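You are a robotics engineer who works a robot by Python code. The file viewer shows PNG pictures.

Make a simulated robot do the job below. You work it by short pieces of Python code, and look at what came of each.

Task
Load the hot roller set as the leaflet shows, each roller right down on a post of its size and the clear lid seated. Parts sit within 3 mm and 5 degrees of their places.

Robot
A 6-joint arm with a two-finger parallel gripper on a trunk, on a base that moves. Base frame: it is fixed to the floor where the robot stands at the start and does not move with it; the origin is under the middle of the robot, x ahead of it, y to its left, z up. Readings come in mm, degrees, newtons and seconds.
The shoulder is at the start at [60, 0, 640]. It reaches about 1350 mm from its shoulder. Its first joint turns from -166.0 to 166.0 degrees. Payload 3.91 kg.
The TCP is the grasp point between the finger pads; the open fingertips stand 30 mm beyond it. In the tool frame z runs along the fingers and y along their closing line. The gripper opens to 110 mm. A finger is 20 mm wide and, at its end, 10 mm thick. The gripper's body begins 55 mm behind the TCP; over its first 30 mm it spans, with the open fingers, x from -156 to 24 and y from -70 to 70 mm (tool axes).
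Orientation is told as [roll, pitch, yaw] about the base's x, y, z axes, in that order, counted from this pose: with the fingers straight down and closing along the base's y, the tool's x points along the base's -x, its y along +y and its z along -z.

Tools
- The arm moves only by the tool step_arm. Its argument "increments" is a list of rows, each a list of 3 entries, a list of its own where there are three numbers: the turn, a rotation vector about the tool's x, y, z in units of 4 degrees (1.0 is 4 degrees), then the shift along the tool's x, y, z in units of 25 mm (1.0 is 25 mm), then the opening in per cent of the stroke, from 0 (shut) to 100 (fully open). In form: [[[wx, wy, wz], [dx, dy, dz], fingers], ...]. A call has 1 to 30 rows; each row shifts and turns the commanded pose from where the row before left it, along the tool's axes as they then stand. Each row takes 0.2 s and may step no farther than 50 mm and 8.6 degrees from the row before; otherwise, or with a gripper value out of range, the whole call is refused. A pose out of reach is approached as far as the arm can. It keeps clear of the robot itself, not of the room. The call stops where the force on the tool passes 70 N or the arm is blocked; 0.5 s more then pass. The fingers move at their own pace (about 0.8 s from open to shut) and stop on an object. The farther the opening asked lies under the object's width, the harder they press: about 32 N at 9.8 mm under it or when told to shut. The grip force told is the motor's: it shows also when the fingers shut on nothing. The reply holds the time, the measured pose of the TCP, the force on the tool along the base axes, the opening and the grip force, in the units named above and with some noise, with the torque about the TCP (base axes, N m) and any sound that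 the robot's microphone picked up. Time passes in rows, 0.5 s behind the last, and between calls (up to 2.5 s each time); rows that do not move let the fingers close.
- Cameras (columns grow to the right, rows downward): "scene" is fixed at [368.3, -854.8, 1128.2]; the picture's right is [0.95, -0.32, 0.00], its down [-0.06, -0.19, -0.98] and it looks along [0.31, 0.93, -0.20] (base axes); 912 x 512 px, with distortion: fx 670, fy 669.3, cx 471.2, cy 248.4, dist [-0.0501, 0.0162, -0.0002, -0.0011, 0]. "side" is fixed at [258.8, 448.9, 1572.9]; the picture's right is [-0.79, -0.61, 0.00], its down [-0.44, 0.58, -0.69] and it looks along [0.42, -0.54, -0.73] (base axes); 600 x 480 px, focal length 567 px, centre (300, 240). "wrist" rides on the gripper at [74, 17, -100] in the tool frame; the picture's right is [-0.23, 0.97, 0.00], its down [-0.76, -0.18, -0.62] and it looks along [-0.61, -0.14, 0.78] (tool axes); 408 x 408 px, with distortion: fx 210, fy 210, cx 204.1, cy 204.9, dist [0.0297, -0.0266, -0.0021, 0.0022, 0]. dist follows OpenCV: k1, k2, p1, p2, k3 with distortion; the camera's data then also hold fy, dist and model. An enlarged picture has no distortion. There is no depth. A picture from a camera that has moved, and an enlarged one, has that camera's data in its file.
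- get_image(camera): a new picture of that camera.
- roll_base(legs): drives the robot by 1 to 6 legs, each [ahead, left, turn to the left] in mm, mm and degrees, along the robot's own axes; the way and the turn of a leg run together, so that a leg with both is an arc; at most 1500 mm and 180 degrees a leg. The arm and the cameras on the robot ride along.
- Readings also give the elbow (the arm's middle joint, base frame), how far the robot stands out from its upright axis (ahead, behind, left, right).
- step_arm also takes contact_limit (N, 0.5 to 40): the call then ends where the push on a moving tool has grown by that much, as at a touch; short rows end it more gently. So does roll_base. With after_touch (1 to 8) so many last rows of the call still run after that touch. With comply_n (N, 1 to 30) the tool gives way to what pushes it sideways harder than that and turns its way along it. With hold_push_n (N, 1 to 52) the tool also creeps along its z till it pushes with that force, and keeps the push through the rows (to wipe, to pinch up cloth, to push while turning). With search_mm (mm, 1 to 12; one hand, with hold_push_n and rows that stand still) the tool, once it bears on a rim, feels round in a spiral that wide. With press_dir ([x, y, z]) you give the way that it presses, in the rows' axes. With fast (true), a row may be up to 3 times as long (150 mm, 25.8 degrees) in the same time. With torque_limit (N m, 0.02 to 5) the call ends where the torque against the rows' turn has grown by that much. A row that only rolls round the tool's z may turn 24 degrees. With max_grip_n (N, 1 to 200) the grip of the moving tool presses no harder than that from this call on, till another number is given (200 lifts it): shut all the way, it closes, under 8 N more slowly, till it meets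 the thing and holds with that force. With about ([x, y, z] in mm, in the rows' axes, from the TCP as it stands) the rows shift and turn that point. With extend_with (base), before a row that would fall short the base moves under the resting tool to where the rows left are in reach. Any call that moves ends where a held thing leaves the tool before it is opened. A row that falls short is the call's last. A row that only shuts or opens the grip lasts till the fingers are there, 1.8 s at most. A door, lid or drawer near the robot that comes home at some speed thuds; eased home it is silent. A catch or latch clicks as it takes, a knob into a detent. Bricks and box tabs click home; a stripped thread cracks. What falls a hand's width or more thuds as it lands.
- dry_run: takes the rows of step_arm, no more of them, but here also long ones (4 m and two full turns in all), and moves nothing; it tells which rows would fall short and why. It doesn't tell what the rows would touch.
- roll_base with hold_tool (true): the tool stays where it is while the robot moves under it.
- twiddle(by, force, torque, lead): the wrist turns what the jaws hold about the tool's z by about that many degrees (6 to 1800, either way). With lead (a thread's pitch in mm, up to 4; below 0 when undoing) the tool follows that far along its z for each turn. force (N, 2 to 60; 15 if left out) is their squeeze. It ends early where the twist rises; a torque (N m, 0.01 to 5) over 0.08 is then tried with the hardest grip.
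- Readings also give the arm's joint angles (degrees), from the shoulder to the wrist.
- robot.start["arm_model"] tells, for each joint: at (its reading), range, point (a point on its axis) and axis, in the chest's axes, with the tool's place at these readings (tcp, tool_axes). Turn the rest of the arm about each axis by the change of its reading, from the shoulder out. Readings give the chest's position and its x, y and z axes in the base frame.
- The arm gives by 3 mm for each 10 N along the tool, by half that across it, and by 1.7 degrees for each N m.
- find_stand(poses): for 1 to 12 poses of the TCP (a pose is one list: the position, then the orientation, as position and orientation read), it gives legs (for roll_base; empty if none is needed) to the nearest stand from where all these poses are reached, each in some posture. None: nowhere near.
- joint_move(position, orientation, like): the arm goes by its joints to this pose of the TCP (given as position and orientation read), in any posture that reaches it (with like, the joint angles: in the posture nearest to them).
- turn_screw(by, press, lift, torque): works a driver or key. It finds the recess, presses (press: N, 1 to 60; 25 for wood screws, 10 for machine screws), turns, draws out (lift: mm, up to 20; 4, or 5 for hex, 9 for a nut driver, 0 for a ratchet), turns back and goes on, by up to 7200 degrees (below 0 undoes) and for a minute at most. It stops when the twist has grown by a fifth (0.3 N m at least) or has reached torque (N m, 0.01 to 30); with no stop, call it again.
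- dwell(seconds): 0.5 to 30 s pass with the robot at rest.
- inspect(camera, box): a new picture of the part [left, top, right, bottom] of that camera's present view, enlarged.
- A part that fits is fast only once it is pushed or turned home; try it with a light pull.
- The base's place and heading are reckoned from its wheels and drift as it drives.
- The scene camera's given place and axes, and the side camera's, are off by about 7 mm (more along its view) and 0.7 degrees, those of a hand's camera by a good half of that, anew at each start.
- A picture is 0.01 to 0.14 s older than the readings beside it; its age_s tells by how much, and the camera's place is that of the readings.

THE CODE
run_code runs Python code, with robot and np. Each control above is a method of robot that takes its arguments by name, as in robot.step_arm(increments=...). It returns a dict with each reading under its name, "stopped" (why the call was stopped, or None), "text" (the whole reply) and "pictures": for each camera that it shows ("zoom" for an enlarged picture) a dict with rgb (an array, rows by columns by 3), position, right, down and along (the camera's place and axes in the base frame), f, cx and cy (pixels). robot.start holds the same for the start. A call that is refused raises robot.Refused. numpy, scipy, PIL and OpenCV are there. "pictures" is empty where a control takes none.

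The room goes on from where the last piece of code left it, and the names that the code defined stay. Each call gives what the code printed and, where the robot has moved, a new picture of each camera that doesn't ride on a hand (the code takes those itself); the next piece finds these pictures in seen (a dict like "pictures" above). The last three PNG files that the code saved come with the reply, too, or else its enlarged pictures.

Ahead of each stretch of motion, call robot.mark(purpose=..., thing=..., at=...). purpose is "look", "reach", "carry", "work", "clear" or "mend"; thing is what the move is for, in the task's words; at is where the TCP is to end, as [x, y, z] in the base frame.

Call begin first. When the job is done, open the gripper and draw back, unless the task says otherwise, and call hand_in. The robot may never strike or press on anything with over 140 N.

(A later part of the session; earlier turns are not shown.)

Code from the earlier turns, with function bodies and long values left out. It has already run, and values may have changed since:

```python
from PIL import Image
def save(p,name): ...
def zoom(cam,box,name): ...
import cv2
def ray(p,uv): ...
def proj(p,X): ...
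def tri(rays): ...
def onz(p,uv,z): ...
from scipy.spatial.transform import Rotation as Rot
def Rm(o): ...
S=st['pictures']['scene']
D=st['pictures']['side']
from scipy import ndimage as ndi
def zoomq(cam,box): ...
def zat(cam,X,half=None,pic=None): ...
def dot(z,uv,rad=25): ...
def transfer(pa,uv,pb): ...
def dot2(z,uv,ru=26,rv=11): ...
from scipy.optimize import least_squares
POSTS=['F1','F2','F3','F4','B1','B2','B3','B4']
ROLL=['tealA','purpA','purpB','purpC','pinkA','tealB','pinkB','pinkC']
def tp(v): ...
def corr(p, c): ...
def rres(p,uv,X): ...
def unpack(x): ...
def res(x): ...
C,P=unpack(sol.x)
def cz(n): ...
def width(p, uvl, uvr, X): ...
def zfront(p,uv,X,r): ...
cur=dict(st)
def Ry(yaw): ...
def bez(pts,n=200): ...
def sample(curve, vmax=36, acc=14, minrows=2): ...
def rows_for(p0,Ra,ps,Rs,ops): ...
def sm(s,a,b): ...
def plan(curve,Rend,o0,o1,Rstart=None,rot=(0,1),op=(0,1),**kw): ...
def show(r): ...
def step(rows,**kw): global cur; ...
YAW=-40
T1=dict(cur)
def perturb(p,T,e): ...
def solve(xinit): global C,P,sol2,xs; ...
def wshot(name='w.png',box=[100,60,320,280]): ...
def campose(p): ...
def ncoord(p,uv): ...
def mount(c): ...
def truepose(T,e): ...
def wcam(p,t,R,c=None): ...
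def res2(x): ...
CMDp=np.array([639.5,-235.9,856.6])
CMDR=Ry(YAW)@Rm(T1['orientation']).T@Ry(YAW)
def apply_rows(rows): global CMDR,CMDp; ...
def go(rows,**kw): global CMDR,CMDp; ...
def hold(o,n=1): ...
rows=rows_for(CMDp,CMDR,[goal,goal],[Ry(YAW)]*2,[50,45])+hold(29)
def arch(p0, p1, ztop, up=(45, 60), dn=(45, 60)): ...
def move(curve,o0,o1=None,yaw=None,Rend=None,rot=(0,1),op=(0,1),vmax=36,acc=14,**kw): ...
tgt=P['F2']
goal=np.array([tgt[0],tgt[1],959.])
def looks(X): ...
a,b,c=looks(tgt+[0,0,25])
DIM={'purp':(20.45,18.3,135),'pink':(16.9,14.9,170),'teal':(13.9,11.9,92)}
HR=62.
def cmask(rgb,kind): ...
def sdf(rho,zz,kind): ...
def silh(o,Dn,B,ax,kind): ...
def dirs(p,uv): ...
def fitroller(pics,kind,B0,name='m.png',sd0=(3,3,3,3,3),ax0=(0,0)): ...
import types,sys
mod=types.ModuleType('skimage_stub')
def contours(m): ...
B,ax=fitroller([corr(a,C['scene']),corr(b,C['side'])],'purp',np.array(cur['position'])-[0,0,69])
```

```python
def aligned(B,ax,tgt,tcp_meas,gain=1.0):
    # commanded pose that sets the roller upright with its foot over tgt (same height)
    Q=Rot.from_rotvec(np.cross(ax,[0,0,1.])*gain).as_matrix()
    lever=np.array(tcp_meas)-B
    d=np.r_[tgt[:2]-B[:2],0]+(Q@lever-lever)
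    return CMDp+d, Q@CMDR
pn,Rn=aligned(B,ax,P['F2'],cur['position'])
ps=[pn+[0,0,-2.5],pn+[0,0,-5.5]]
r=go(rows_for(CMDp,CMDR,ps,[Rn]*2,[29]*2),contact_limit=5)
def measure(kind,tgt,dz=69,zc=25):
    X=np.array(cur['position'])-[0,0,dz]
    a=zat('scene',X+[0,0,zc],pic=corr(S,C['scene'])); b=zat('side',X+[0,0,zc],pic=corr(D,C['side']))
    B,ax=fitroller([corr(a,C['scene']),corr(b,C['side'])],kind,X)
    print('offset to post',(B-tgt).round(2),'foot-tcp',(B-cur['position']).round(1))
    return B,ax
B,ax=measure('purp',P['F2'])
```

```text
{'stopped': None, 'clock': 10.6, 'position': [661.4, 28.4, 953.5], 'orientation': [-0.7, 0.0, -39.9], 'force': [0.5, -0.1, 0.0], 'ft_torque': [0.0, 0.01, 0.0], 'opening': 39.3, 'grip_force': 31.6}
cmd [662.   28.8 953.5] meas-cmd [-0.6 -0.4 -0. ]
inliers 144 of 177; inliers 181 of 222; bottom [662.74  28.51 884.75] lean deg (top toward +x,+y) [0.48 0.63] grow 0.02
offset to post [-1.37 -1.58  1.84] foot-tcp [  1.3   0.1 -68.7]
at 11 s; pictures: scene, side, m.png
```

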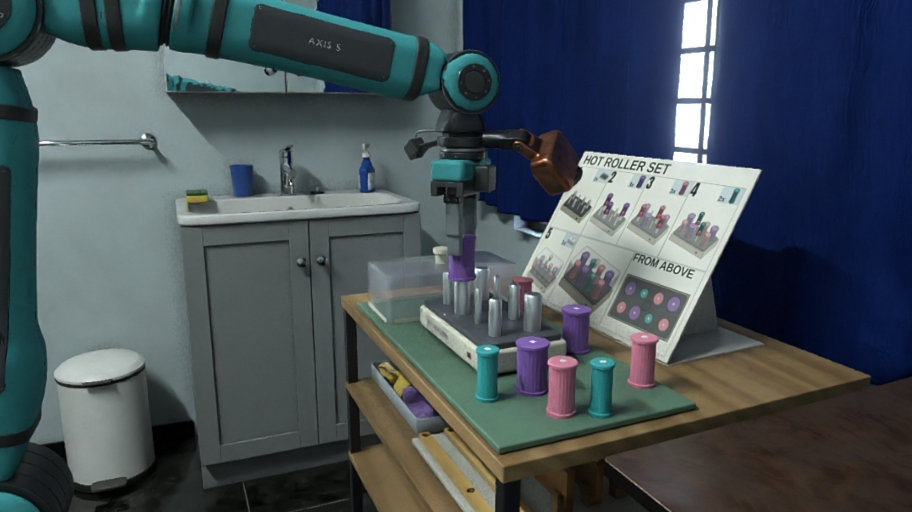

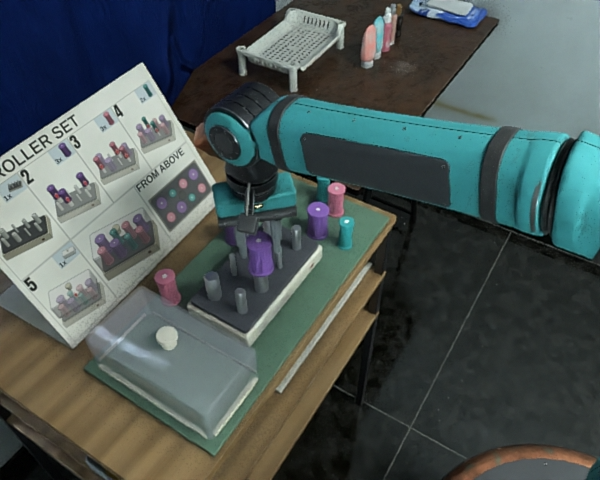

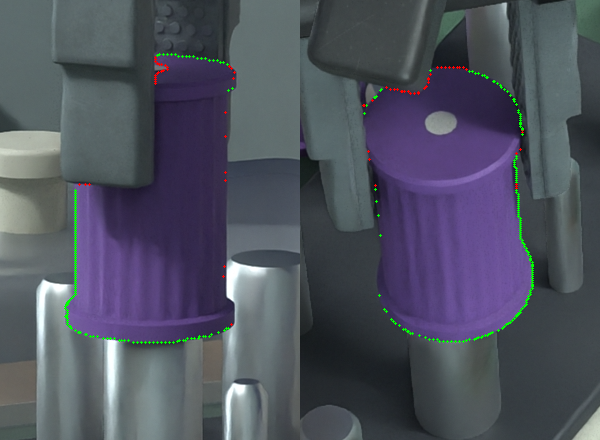

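```python
p1=CMDp+[0.8,1.1,0]
ps=[p1+[0,0,-d] for d in (2,7,12,22,32,42,48,52,55)]
r=go(rows_for(CMDp,CMDR,ps,[CMDR]*len(ps),[29]*len(ps)),contact_limit=8)
B,ax=measure('purp',P['F2'])
```

```text
{'stopped': None, 'clock': 13.2, 'position': [662.7, 29.3, 901.9], 'orientation': [-0.5, -0.2, -39.9], 'force': [2.8, -0.2, 6.0], 'ft_torque': [0.09, -0.06, 0.0], 'opening': 39.3, 'grip_force': 31.8}
cmd [662.8  29.9 898.5] meas-cmd [-0.1 -0.6  3.4]
inliers 137 of 172; inliers 161 of 222; bottom [663.54  30.45 832.65] lean deg (top toward +x,+y) [-0.53 -0.33] grow -0.02
offset to post [ -0.58   0.36 -50.26] foot-tcp [  0.8   1.2 -69.3]
at 13 s; pictures: scene, side, m.png
```

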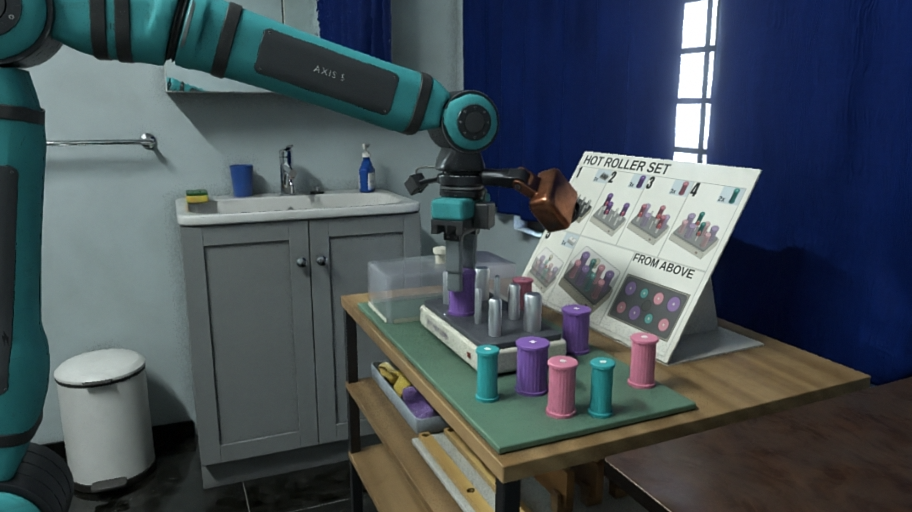

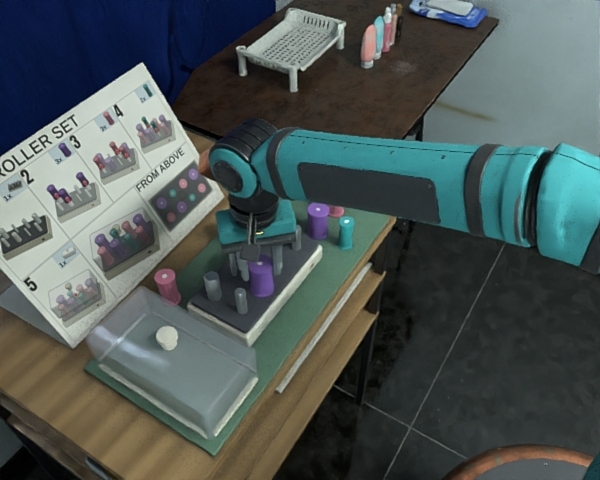

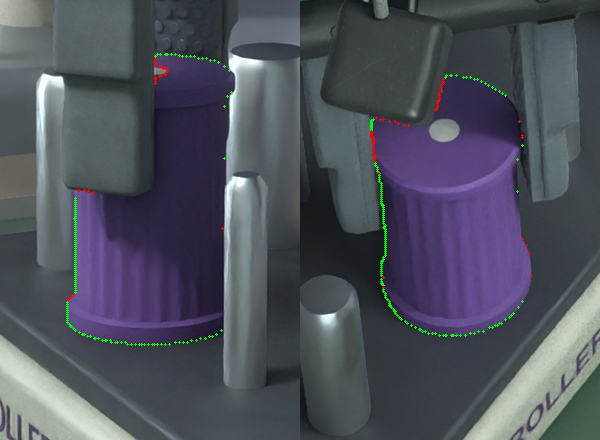

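```python
def release_and_reach(key,o_rel,o_pick,thing,prev,ztop=952,yaw=YAW,gz=856.,rot=(0.25,0.8),op=(0.25,0.7)):
    robot.mark(purpose='clear',thing=prev,at=[float(CMDp[0]),float(CMDp[1]),float(CMDp[2])])
    go(hold(o_rel))
    goal=np.array([*P[key][:2],gz])
    robot.mark(purpose='reach',thing=thing,at=[float(v) for v in goal])
    r=move(arch(CMDp,goal,ztop,up=(22,45),dn=(55,55)),o_rel,o_pick,yaw=yaw,rot=rot,op=op,vmax=34,acc=12)
    return intool(key)
def intool(key):
    # where the roller's dot lies in the tool frame, from the wrist camera
    t=np.array(cur['position']);R=Rm(cur['orientation'])
    q=robot.get_image(camera='wrist')['pictures']['wrist']
    zz=zat('wrist',P[key],pic=wcam(q,t,R)); pw=wcam(zz,t,R); g=proj(pw,P[key])
    c,a=dot(zz,g,rad=85); X=onz(pw,c,P[key][2])
    v=R.T@(X-t); print('dot area',a,'roller in tool',v.round(1),'by readings',(R.T@(P[key]-t)).round(1))
    wshot(); return v
v=release_and_reach('purpB',54,56,'purple roller','purple roller')
```

```text
{'stopped': None, 'clock': 14.2, 'position': [662.4, 30.1, 902.7], 'orientation': [-0.6, -0.1, -39.9], 'force': [-0.2, -1.6, 0.3], 'ft_torque': [0.01, 0.01, -0.02], 'opening': 54.5, 'grip_force': 0.0}
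cmd [662.8  29.9 898.5] meas-cmd [-0.4  0.2  4.2]
rows 12
{'stopped': None, 'clock': 17.8, 'position': [691.6, -161.1, 854.5], 'orientation': [0.1, -0.4, -39.8], 'force': [-0.4, 0.9, -0.5], 'ft_torque': [-0.01, 0.04, -0.02], 'opening': 55.8, 'grip_force': 0.2}
cmd [ 690.5 -163.1  856. ] meas-cmd [ 1.1  2.  -1.5]
dot area 3657 roller in tool [ 0.4 -2.4  3.3] by readings [-0.4 -2.3  3.3]
at 18 s; pictures: scene, side, w.png
```

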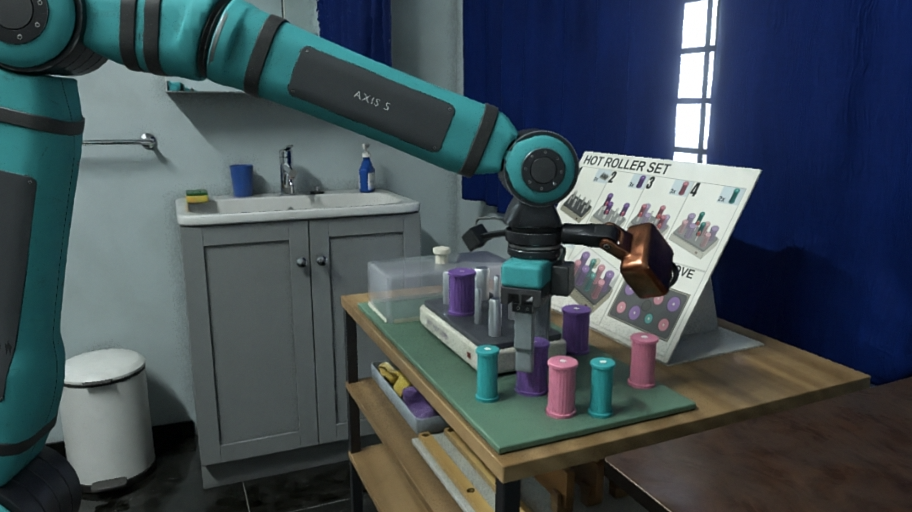

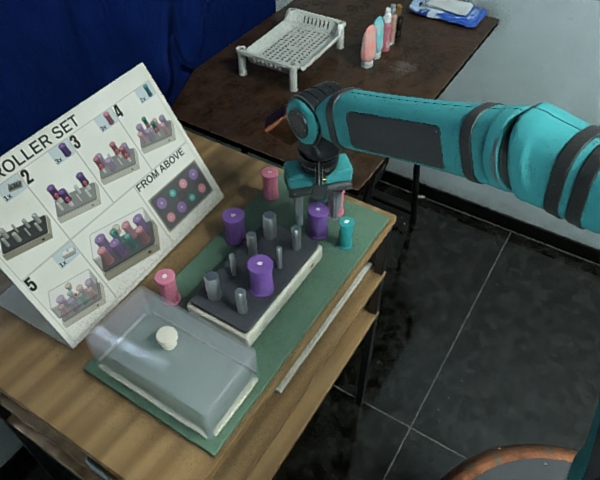

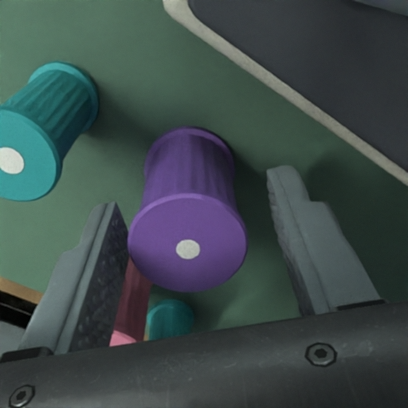

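```python
def grip(v,o_now,width,gain=0.65):
    d=CMDR@np.array([v[0],v[1],0])*gain
    if np.linalg.norm(v[:2])>1.2:
        rows=rows_for(CMDp,CMDR,[CMDp+d],[CMDR],[(o_now+width+4)/2])+hold(width-11)
    else: rows=hold(width-11)
    return go(rows)
def carry(key,post,o,thing,dz,ztop=985,yaw=YAW,gap=5.):
    tgt=P[post]
    robot.mark(purpose='carry',thing=thing,at=[float(tgt[0]),float(tgt[1]),float(832.9+dz)])
    goal=np.array([tgt[0],tgt[1],tgt[2]+dz+gap])
    r=move(arch(CMDp,goal,ztop,up=(55,70),dn=(22,50)),o,yaw=yaw,rot=(0.3,0.9),acc=12)
    return measure(key[:4],tgt,dz)
r=grip(v,56,40)
dz=r['position'][2]-789.2
assert r['grip_force']>20 and r['opening']>36
B,ax=carry('purpB','B1',29,'purple roller',dz,ztop=978)
```

```text
{'stopped': None, 'clock': 18.4, 'position': [690.4, -162.9, 856.2], 'orientation': [0.1, -0.3, -39.8], 'force': [-0.2, 0.1, 1.1], 'ft_torque': [-0.01, 0.02, -0.01], 'opening': 39.5, 'grip_force': 31.8}
cmd [ 689.3 -164.1  856. ] meas-cmd [1.1 1.2 0.2]
rows 13
{'stopped': None, 'clock': 22.1, 'position': [715.2, 88.4, 954.0], 'orientation': [0.1, -0.3, -39.8], 'force': [0.1, -0.1, -0.6], 'ft_torque': [0.03, 0.04, -0.05], 'opening': 39.2, 'grip_force': 32.2}
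cmd [714.7  89.  954.9] meas-cmd [ 0.5 -0.6 -0.9]
inliers 117 of 190; inliers 216 of 240; bottom [715.03  87.63 888.31] lean deg (top toward +x,+y) [1.15 1.32] grow -0.11
offset to post [ 0.32 -1.4   5.41] foot-tcp [ -0.2  -0.8 -65.7]
at 22 s; pictures: scene, side, m.png
```

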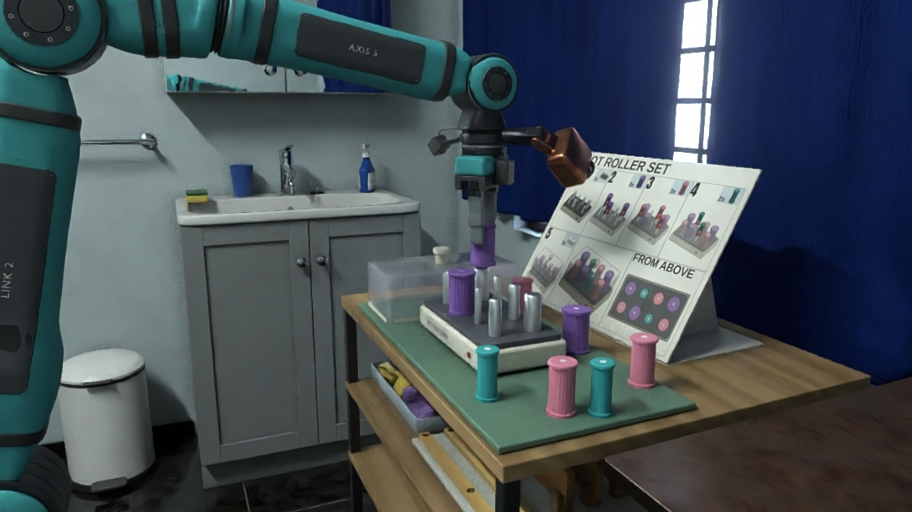

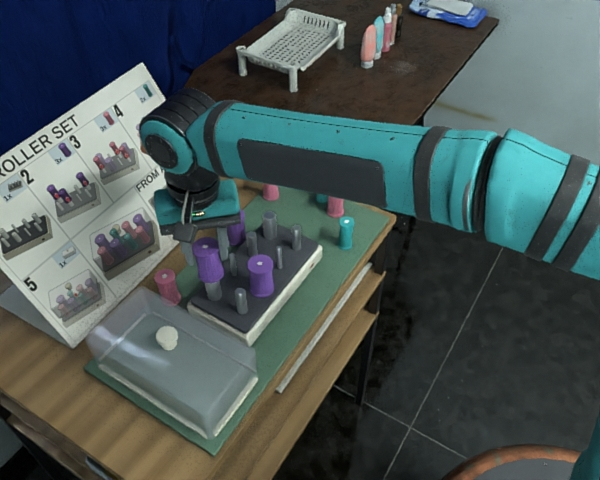

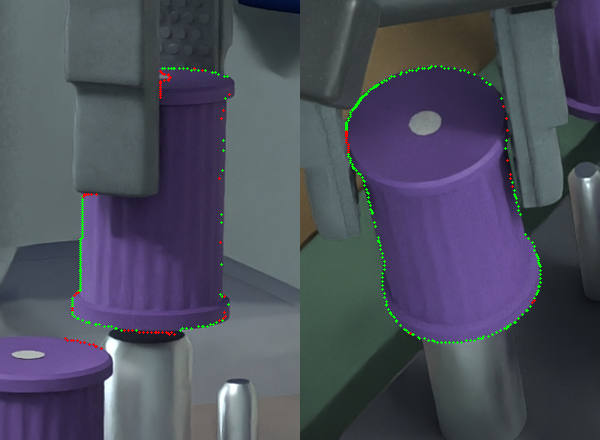

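```python
DECK=832.8
def insert(kind,post,B,ax,o,gain=0.8,lg=0.7,extra=3.0):
    tgt=P[post]; t=np.array(cur['position'])
    Q=Rot.from_rotvec(np.cross(ax,[0,0,1.])*lg).as_matrix(); lever=t-B
    p1=CMDp+np.r_[tgt[:2]-B[:2],0]*gain+(Q@lever-lever); Rn=Q@CMDR
    gap=B[2]-tgt[2]; tot=B[2]-DECK+extra-(t[2]-CMDp[2])*0.5
    ds=[gap*0.3,gap*0.7,gap+3,gap+8,gap+18,gap+28,gap+38,tot-7,tot-3,tot]
    ps=[p1+[0,0,-d] for d in ds]
    r=go(rows_for(CMDp,CMDR,ps,[Rn]*len(ps),[o]*len(ps)),contact_limit=8)
    return measure(kind,tgt,lever[2])
B,ax=insert('purp','B1',B,ax,29)
```

```text
{'stopped': None, 'clock': 25.1, 'position': [713.2, 88.9, 898.7], 'orientation': [1.4, -0.4, -39.9], 'force': [1.4, 0.4, 4.0], 'ft_torque': [0.13, -0.11, -0.01], 'opening': 39.2, 'grip_force': 32.1}
cmd [713.5  89.1 895.9] meas-cmd [-0.3 -0.2  2.8]
inliers 33 of 70; inliers 183 of 233; bottom [714.16  88.9  832.8 ] lean deg (top toward +x,+y) [0.21 0.3 ] grow 0.03
offset to post [ -0.54  -0.14 -50.11] foot-tcp [  1.   -0.  -65.9]
at 25 s; pictures: scene, side, m.png
```

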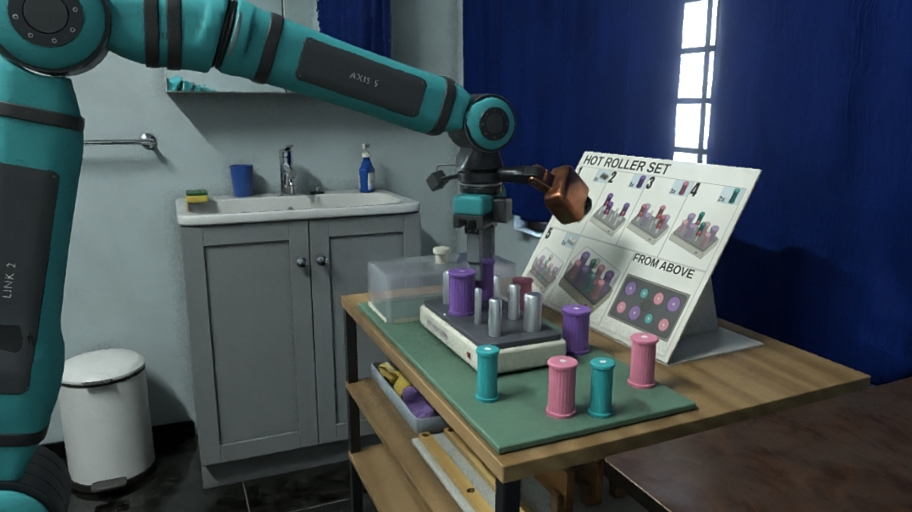

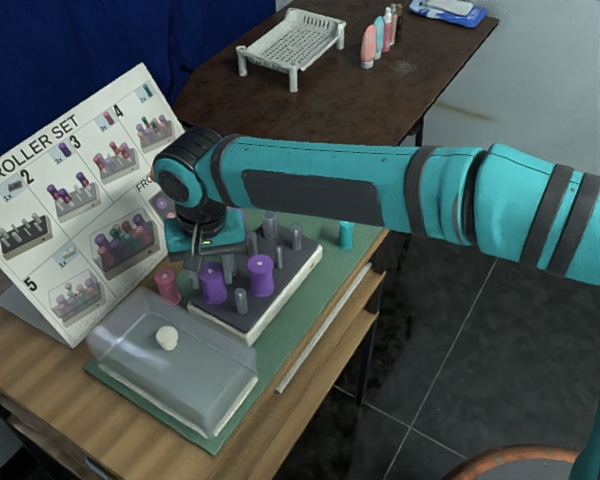

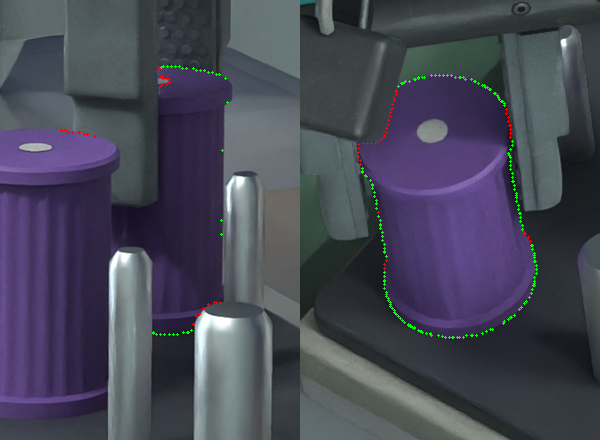

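```python
bx,by,th=xs[14:17]
U=np.array([np.sin(np.radians(th)),-np.cos(np.radians(th)),0]);V=np.array([np.cos(np.radians(th)),np.sin(np.radians(th)),0]);BC=np.array([bx,by,0])
def uvz(X): return np.array([(X-BC)@U,(X-BC)@V,X[2]]).round(1)
for n,uv,z_ in [('d4',(250,285),832.8),('d4',(520,268),832.8),('d4',(135,140),832.8),('d5',(360,176),832.8),('d5',(330,345),832.8),('s7',(800,213),832.8),('s7',(560,300),832.8),('s7',(240,185),832.8)]:
    print(n,uv,uvz(onz(cz(n),uv,z_)))
def rrect(c,ang,a,b,z_,r=6):
    pts=[]
    for sx,sy,t0 in [(1,1,0),(-1,1,90),(-1,-1,180),(1,-1,270)]:
        for t in np.radians(np.linspace(t0,t0+90,7)): pts.append([sx*(a-r)+r*np.cos(t),sy*(b-r)+r*np.sin(t)])
    pts=np.array(pts); ca,sa=np.cos(np.radians(ang)),np.sin(np.radians(ang))
    return np.c_[c[0]+pts[:,0]*ca-pts[:,1]*sa,c[1]+pts[:,0]*sa+pts[:,1]*ca,np.full(len(pts),z_)]
def overlay(p,loops,name=None):
    t=p['rgb'].copy()
    for L,col in loops:
        uv=np.array([proj(p,X) for X in L]); cv2.polylines(t,[np.round(uv*16).astype(np.int32)],True,col,1,cv2.LINE_AA,4)
    if name: Image.fromarray(t).save(name)
    return t
loops=[(rrect(BC,th+90,116,64,831.5),(255,0,0)),(rrect(BC,th+90,121,69,823),(0,255,255)),(rrect(BC,th+90,121,69,791),(255,255,0))]
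Image.fromarray(np.hstack([overlay(cz('d4'),loops),overlay(cz('d5'),loops)])).save('a.png'); overlay(cz('s7'),loops,'b.png')
Sc=corr(S,C['scene']);Dc=corr(D,C['side'])
LTR,_=tri([ray(Sc,(761,169)),ray(Dc,(142,63))]);LBR,_=tri([ray(Sc,(669,362)),ray(Dc,(224,196))]);LBL=onz(Dc,(73,347),LBR[2])
LN=np.cross(LBL-LBR,LTR-LBR);LN/=np.linalg.norm(LN);LN*=-np.sign(LN[0]);print(LTR,LBR,LBL,LN)
t=np.array(cur['position']);R=Rm(cur['orientation'])
zz=corr(zat('scene',t+R@[-110,0,-90],half=1.2,pic=Sc),C['scene'])
bxs=[[(-156,-45),(-156,45),(-90,45),(-90,-45)]]
overlay(zz,[([t+R@[x_,y_,z_] for x_,y_ in bxs[0]],col) for z_,col in [(-55,(255,0,0)),(-135,(0,255,0))]],'c.png');
```

```text
d4 (250, 285) [-114.2   -1.8  832.8]
d4 (520, 268) [-71.7 -59.2 832.8]
d4 (135, 140) [-92.8  54.8 832.8]
d5 (360, 176) [109.5 -34.2 832.8]
d5 (330, 345) [ 60.3 -56.4 832.8]
s7 (800, 213) [ 83.1  55.6 832.8]
s7 (560, 300) [114.5 -25.1 832.8]
s7 (240, 185) [ 10.6 -59.6 832.8]
[1054.15236808 -111.95505216 1044.74377665] [ 907.66221233 -133.01421404  785.89877449] [853.3809888  282.63349388 785.89877449] [-0.86082897 -0.11241936  0.49632184]
at 25 s; pictures: a.png, b.png, c.png
```

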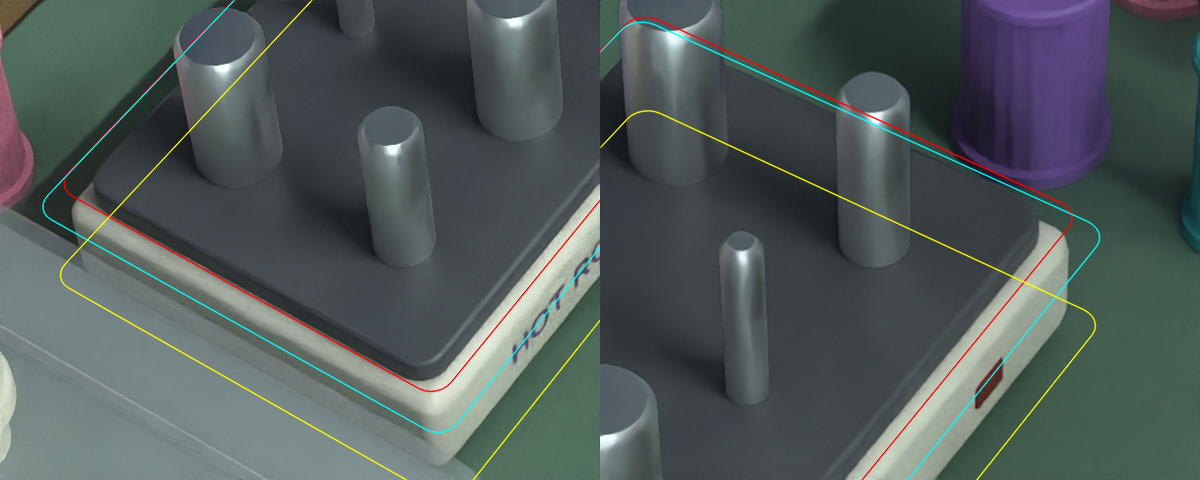

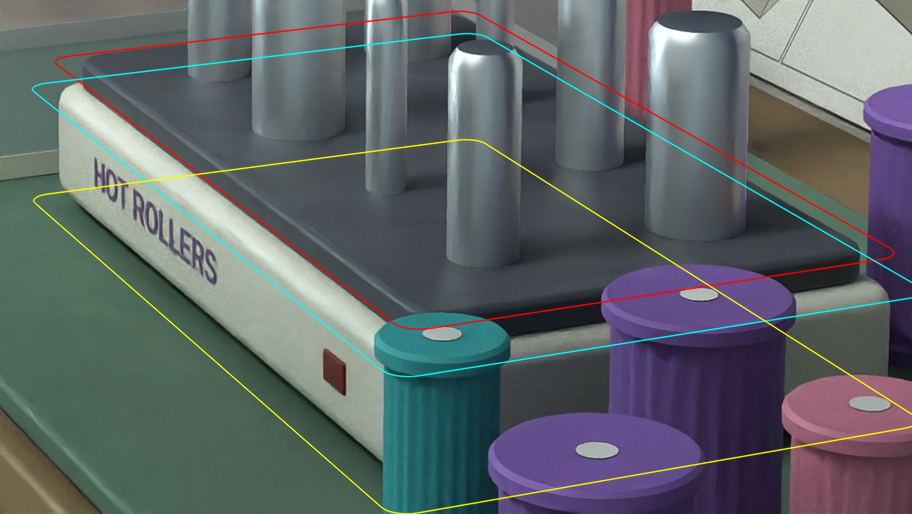

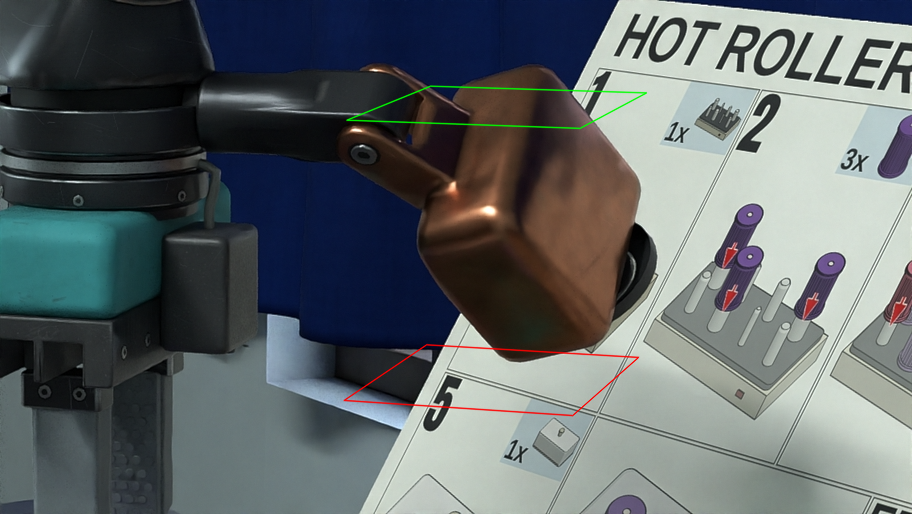

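```python
def leafclear(t,yaw):
    R=Ry(yaw); out=[]
    for v_ in [(-156,45,-55),(-156,-45,-55),(-24,70,-55),(24,70,-55),(-24,-70,-55)]:
        X=np.array(t)+R@np.array(v_,float)
        if X[1]>-160: out.append((X-LBR)@LN)
    return round(min(out),1) if out else None
for k in ['purpC','pinkC','pinkB']:
    print(k,[(y,leafclear([*P[k][:2],856],y)) for y in (-40,-55,-70,-85)])
v=release_and_reach('purpC',54,54,'purple roller','purple roller',ztop=948,gz=857.)
```

```text
purpC [(-40, np.float64(22.2)), (-55, np.float64(45.3)), (-70, np.float64(78.8)), (-85, np.float64(81.0))]
pinkC [(-40, np.float64(8.7)), (-55, np.float64(31.8)), (-70, np.float64(61.5)), (-85, np.float64(67.5))]
pinkB [(-40, np.float64(77.7)), (-55, np.float64(92.3)), (-70, np.float64(81.7)), (-85, np.float64(74.9))]
{'stopped': None, 'clock': 26.4, 'position': [713.0, 89.1, 898.3], 'orientation': [1.0, -0.2, -39.8], 'force': [0.0, -0.4, 0.9], 'ft_torque': [-0.01, 0.01, -0.01], 'opening': 54.5, 'grip_force': 0.1}
cmd [713.5  89.1 895.9] meas-cmd [-0.5 -0.   2.4]
rows 11
{'stopped': None, 'clock': 29.4, 'position': [805.2, -57.1, 858.8], 'orientation': [0.0, -0.2, -39.8], 'force': [0.1, -0.1, 0.1], 'ft_torque': [0.01, 0.01, 0.02], 'opening': 54.5, 'grip_force': 0.1}
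cmd [804.1 -56.2 857. ] meas-cmd [ 1.1 -0.9  1.8]
dot area 3642 roller in tool [ 0.4 -0.9  7.6] by readings [1.5 0.  7.6]
at 29 s; pictures: scene, side, w.png
```

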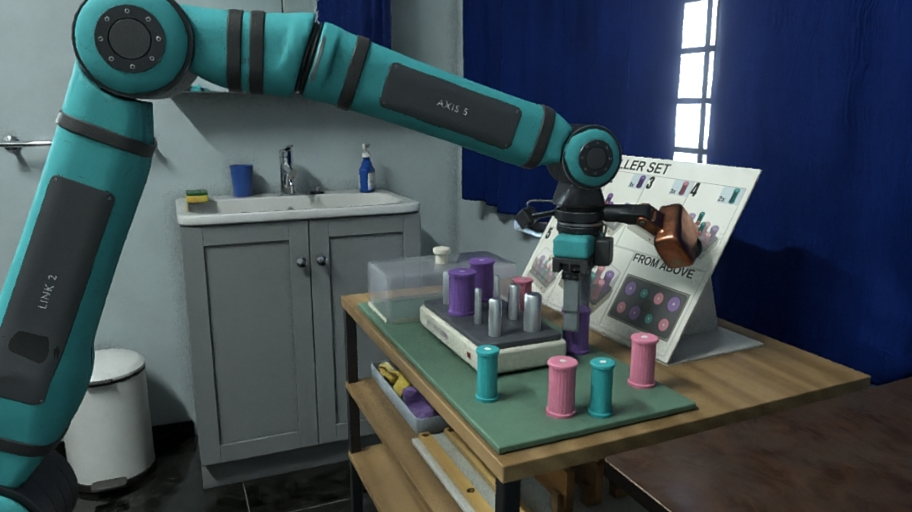

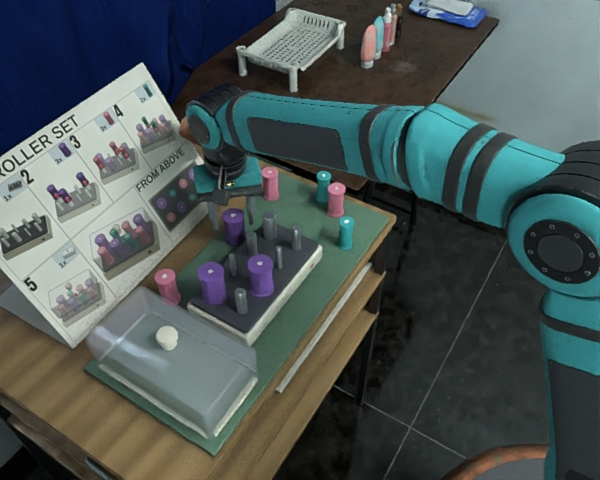

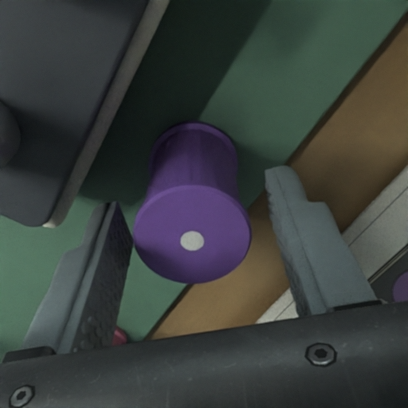

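```python
SEATED={'F2':'purp','B1':'purp'}; GONE={'purpA','purpB'}
PR={'F1':8.5,'F2':12,'F3':5,'F4':8.5,'B1':12,'B2':5,'B3':8.5,'B4':12}
def obstacles(skip=()):
    O=[]
    for k in POSTS:
        if k in skip: continue
        O.append((k,P[k][:2],DIM[SEATED[k]][0],895.) if k in SEATED else (k,P[k][:2],PR[k],883.))
    for k in ROLL:
        if k not in GONE and k not in skip: O.append((k,P[k][:2],DIM[k[:4]][0],851.2))
    return O
def smoothpath(p0,ps):
    Q=np.vstack([p0,ps]); t=np.arange(0,len(Q)+2,0.1)
    A=np.array([np.interp(t,np.arange(len(Q)),Q[:,k]) for k in range(3)]).T
    Bf=A.copy()
    for i in range(1,len(A)): Bf[i]=Bf[i-1]+(A[i]-Bf[i-1])*0.1
    return np.vstack([A,Bf])
def rollclear(curve,kind,dz,skip,**kw):
    ps,_=sample(curve,**kw); A=smoothpath(curve[0],ps); out={}
    for k,c,r_,zt in obstacles(skip):
        a=np.linalg.norm(A[:,:2]-c,axis=1)-r_-DIM[kind][0]; b=A[:,2]-dz-zt
        out[k]=float(np.where((a>0)&(b>0),np.hypot(a,b),np.maximum(a,b)).min().round(1))
    return sorted(out.items(),key=lambda kv:kv[1])[:3]
def carry(key,post,o,thing,dz,ztop=982,yaw=YAW,gap=5.,vmax=36):
    tgt=P[post]
    goal=np.array([tgt[0],tgt[1],tgt[2]+dz+gap]); curve=arch(CMDp,goal,ztop,up=(55,70),dn=(22,50))
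    cl=rollclear(curve,key[:4],dz,(key,),vmax=vmax,acc=12); print(cl); assert cl[0][1]>4.5
    robot.mark(purpose='carry',thing=thing,at=[float(tgt[0]),float(tgt[1]),float(832.9+dz)])
    GONE.add(key)
    r=move(curve,o,yaw=yaw,rot=(0.3,0.9),acc=12,vmax=vmax)
    return measure(key[:4],tgt,dz)
r=grip(v,54,40)
dz=r['position'][2]-789.2
assert r['grip_force']>20 and r['opening']>36
B,ax=carry('purpC','B4',29,'purple roller',dz,ztop=974,vmax=30)
```

```text
{'stopped': None, 'clock': 30.0, 'position': [803.8, -56.4, 857.6], 'orientation': [0.0, -0.2, -39.8], 'force': [0.4, -0.5, -0.1], 'ft_torque': [-0.01, -0.01, 0.02], 'opening': 39.4, 'grip_force': 31.5}
cmd [804.1 -56.2 857. ] meas-cmd [-0.3 -0.2  0.6]
[('B4', 4.9), ('B3', 25.5), ('F4', 27.4)]
rows 9
{'stopped': None, 'clock': 32.4, 'position': [731.3, -70.8, 957.6], 'orientation': [0.0, -0.2, -39.8], 'force': [-0.1, 0.6, -0.3], 'ft_torque': [-0.01, 0.0, 0.01], 'opening': 39.4, 'grip_force': 31.5}
cmd [729.9 -72.  956.3] meas-cmd [1.4 1.2 1.3]
inliers 146 of 200; inliers 185 of 226; bottom [731.54 -71.33 888.75] lean deg (top toward +x,+y) [0.26 0.19] grow -0.13
offset to post [1.61 0.68 5.84] foot-tcp [  0.2  -0.5 -68.8]
at 32 s; pictures: scene, side, m.png
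```

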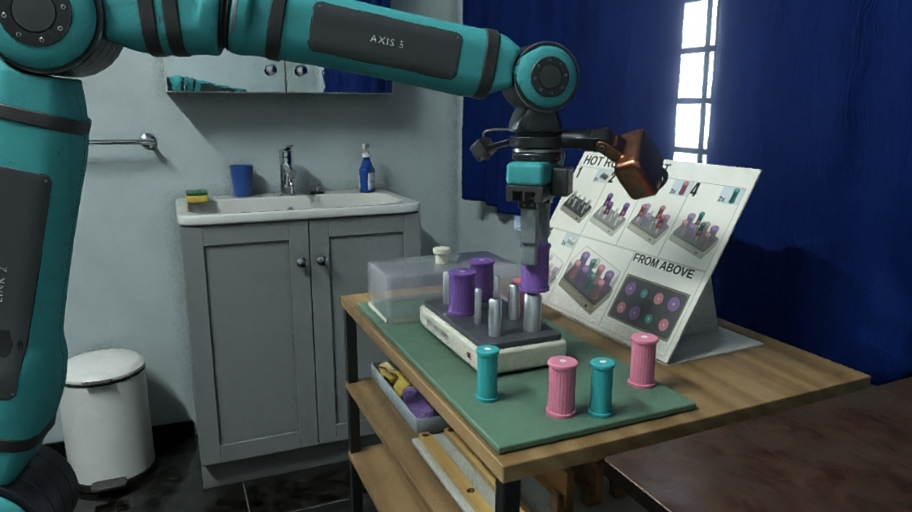

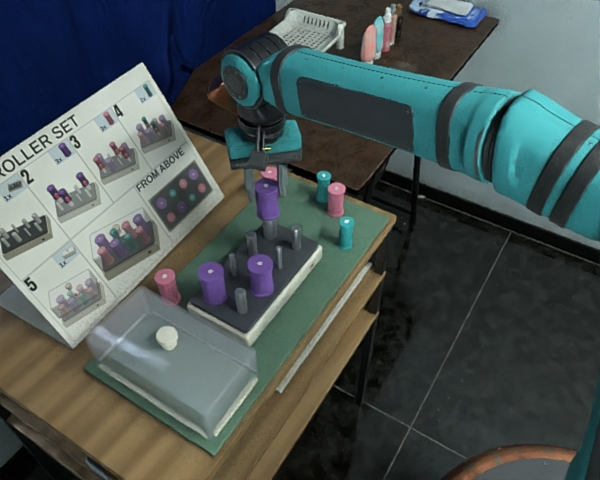

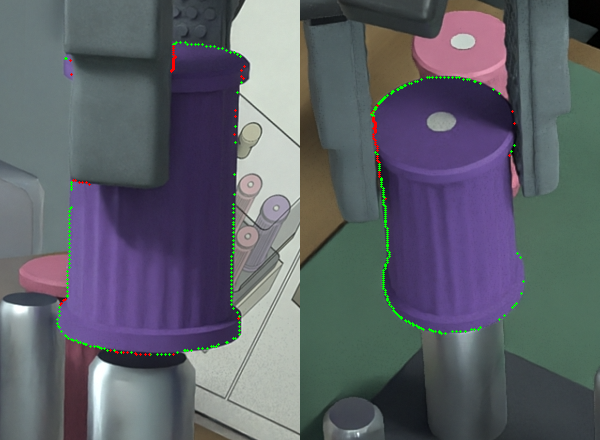

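```python
def insert(kind,post,B,ax,o,lag=0.75,lg=0.7,extra=3.0):
    tgt=P[post]; t=np.array(cur['position'])
    if np.degrees(np.arccos(ax[2]))<0.6: lg=0
    Q=Rot.from_rotvec(np.cross(ax,[0,0,1.])*lg).as_matrix(); lever=t-B
    corr_=np.r_[tgt[:2]-B[:2]+lag*(t-CMDp)[:2],0]; print('corr',corr_.round(2))
    p1=CMDp+corr_+(Q@lever-lever); Rn=Q@CMDR
    gap=B[2]-tgt[2]; tot=B[2]-DECK+extra-(t[2]-CMDp[2])*0.7
    ds=[gap*0.3,gap*0.7,gap+3,gap+8,gap+18,gap+28,gap+38,tot-7,tot-3,tot]
    ps=[p1+[0,0,-d] for d in ds]
    r=go(rows_for(CMDp,CMDR,ps,[Rn]*len(ps),[o]*len(ps)),contact_limit=8)
    B,ax=measure(kind,tgt,lever[2])
    if B[2]<834: SEATED[post]=kind
    return B,ax
B,ax=insert('purp','B4',B,ax,29)
```

```text
corr [-0.58  0.23  0.  ]
{'stopped': None, 'clock': 35.4, 'position': [728.5, -71.6, 902.1], 'orientation': [0.2, -0.4, -39.9], 'force': [2.3, -2.2, 5.2], 'ft_torque': [0.03, -0.18, -0.02], 'opening': 39.4, 'grip_force': 31.3}
cmd [729.4 -71.8 898.3] meas-cmd [-0.9  0.2  3.8]
inliers 193 of 232; inliers 159 of 214; bottom [729.69 -71.57 832.73] lean deg (top toward +x,+y) [-0.38 -0.68] grow -0.12
offset to post [ -0.24   0.44 -50.18] foot-tcp [  1.2   0.  -69.4]
at 35 s; pictures: scene, side, m.png
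```

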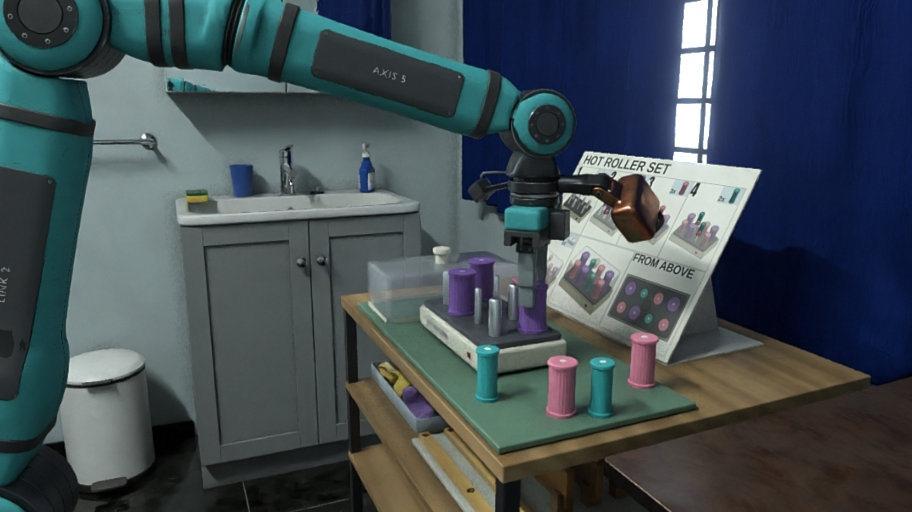

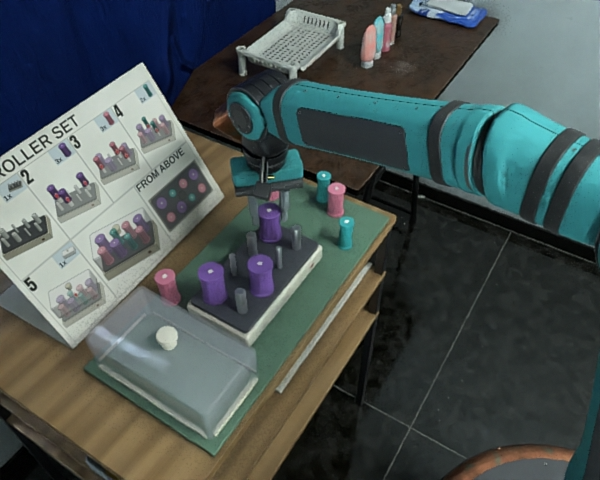

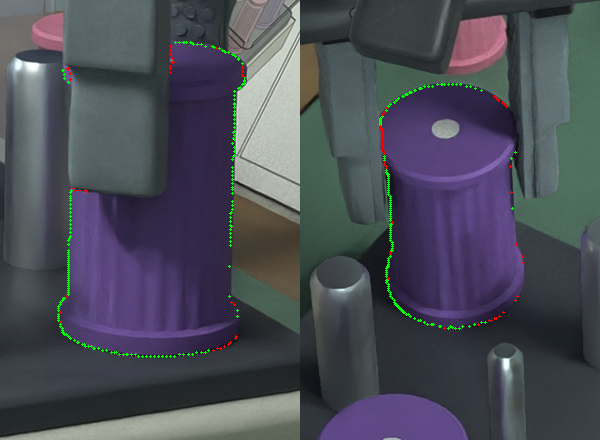

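```python
v=release_and_reach('pinkB',52,48,'pink roller','purple roller',ztop=946,gz=856.5)
for uv in [(102,241),(381,424),(405,420),(516,275)]: print(onz(cz('d3'),uv,789.2).round(1))
for uv in [(147,372),(250,472),(291,478),(440,458)]: print(onz(cz('s5'),uv,789.2).round(1))
```

```text
{'stopped': None, 'clock': 36.8, 'position': [728.4, -71.5, 901.8], 'orientation': [0.2, -0.3, -39.9], 'force': [0.6, -0.1, -0.1], 'ft_torque': [0.01, -0.01, -0.01], 'opening': 52.3, 'grip_force': 0.1}
cmd [729.4 -71.8 898.3] meas-cmd [-1.   0.3  3.5]
rows 11
{'stopped': None, 'clock': 39.6, 'position': [828.2, -189.9, 858.0], 'orientation': [-0.1, 0.0, -39.9], 'force': [0.6, 1.0, -0.8], 'ft_torque': [-0.01, -0.03, 0.0], 'opening': 48.5, 'grip_force': 0.1}
cmd [ 828.6 -189.5  856.5] meas-cmd [-0.4 -0.4  1.5]
dot area 3552 roller in tool [-1.3  0.6  6.8] by readings [-0.1  0.5  6.8]
[787.4 282.6 789.2]
[574.  262.1 789.2]
[565.1 252.4 789.2]
[574.4 147.4 789.2]
[564.6 252.1 789.2]
[574.9 147.2 789.2]
[584.7 138.6 789.2]
[628.6 143.3 789.2]
at 40 s; pictures: scene, side, w.png
```

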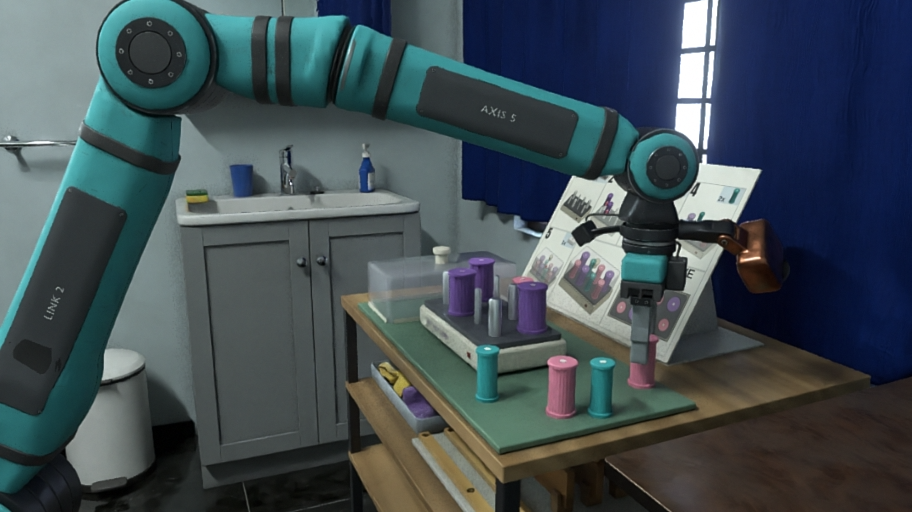

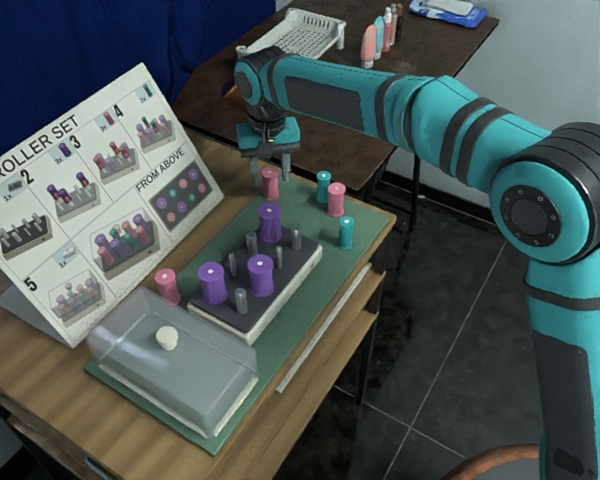

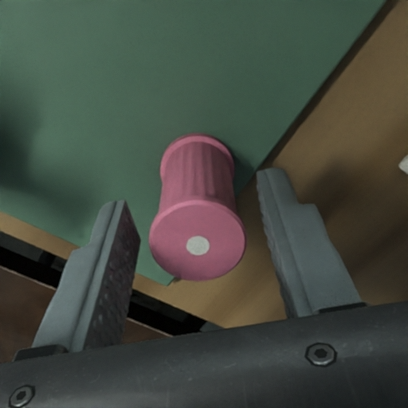

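```python
def grip(v,o_now,width,gain=0.65):
    d=CMDR@np.array([v[0],v[1],0])*gain
    if abs(v[1])>1.2 or abs(v[0])>2:
        rows=rows_for(CMDp,CMDR,[CMDp+d],[CMDR],[(o_now+width+4)/2])+hold(width-11)
    else: rows=hold(width-11)
    return go(rows)
r=grip(v,48,33)
dz=r['position'][2]-789.2
assert r['grip_force']>20 and r['opening']>29
B,ax=carry('pinkB','B3',22,'pink roller',dz,ztop=982)
```

```text
{'stopped': None, 'clock': 40.1, 'position': [828.2, -190.2, 857.7], 'orientation': [-0.1, 0.0, -39.9], 'force': [0.7, -0.1, -1.3], 'ft_torque': [0.03, 0.0, -0.01], 'opening': 32.2, 'grip_force': 31.8}
cmd [ 828.6 -189.5  856.5] meas-cmd [-0.4 -0.7  1.2]
[('B3', 4.9), ('B4', 8.1), ('B2', 32.4)]
rows 12
{'stopped': None, 'clock': 42.9, 'position': [726.0, -16.4, 956.6], 'orientation': [-0.2, 0.0, -39.9], 'force': [-0.1, -0.1, -0.3], 'ft_torque': [-0.01, -0.02, 0.03], 'opening': 32.2, 'grip_force': 32.2}
cmd [724.9 -18.3 956.4] meas-cmd [1.1 1.9 0.2]
inliers 116 of 190; inliers 166 of 221; bottom [727.32 -16.17 888.99] lean deg (top toward +x,+y) [-0.15 -1.33] grow -0.2
offset to post [2.46 2.16 6.08] foot-tcp [  1.3   0.2 -67.6]
at 43 s; pictures: scene, side, m.png
```

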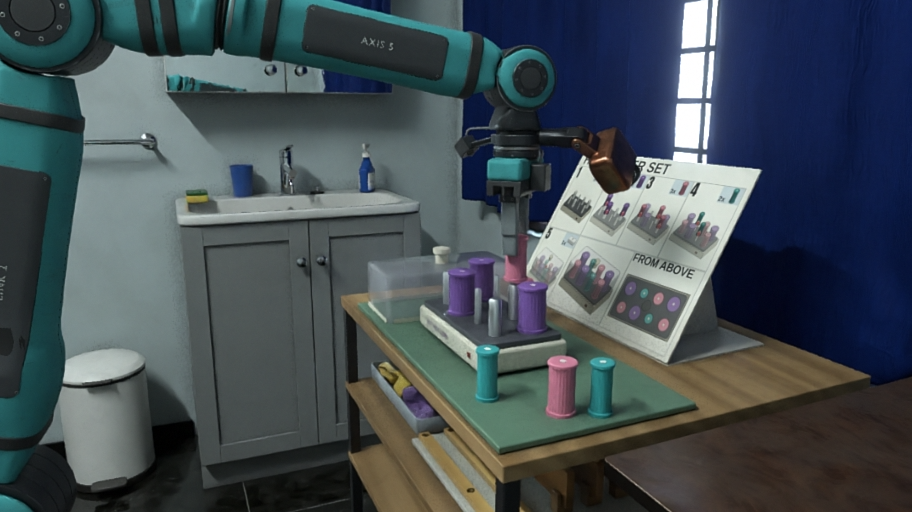

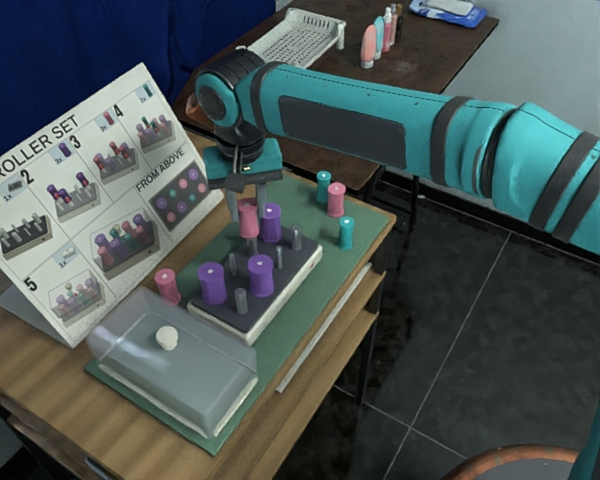

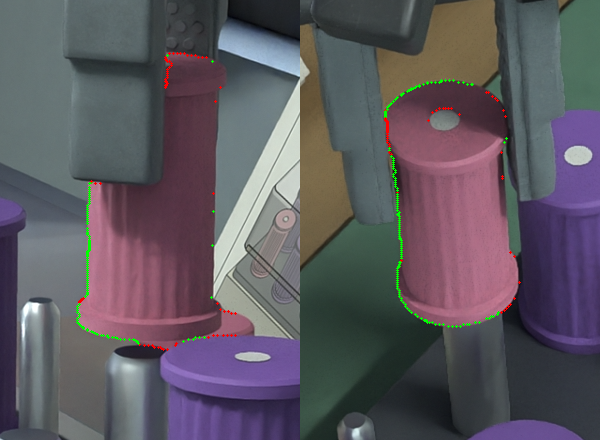

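```python
B,ax=insert('pink','B3',B,ax,22,lg=0.5)
```

```text
corr [-1.6  -0.71  0.  ]
{'stopped': "stopped in row 10: the force on the tool changed by as much as was asked; the commanded pose now lies on the row's line, as far along as the tool got", 'clock': 46.4, 'position': [722.7, -18.2, 901.1], 'orientation': [-0.4, -0.5, -39.9], 'force': [1.2, 0.2, 1.0], 'ft_torque': [0.0, -0.01, -0.01], 'opening': 32.2, 'grip_force': 31.8}
clock: 46.4
position: [722.7, -18.2, 901.1]
orientation: [-0.4, -0.5, -39.9]
force: [1.2, 0.2, 1.0]
ft_torque: [0.0, -0.01, -0.01]
opening: 32.2
grip_force: 31.8
joint angles: [1.3, 7.3, 0.0, 99.4, -0.7, 73.0, 38.7]
elbow: [178.7, -2.2, 1220.9]
joints allow a turn about the tool's z of: [130.0, -210.0]
robot x, y, heading: [-0.1, -4.0, 0.0]
stands out: [886.0, 305.0, 305.0, 305.0]
chest position: [61.8, -0.8, 639.6]
chest axes: [[1.0, 0.0, -0.0036], [0.0, 1.0, 0.0001], [0.0036, -0.0001, 1.0]]
stopped in row 10: the force on the tool changed by as much as was asked; the commanded pose now lies on the row's line, as far along as the tool got
cmd [722.7 -18.2 901.1] meas-cmd [0. 0. 0.]
inliers 100 of 156; inliers 128 of 179; bottom [724.67 -17.92 832.43] lean deg (top toward +x,+y) [-0.63 -0.67] grow -0.16
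offset to post [ -0.18   0.41 -50.47] foot-tcp [  2.    0.3 -68.7]
at 46 s; pictures: scene, side, m.png
```

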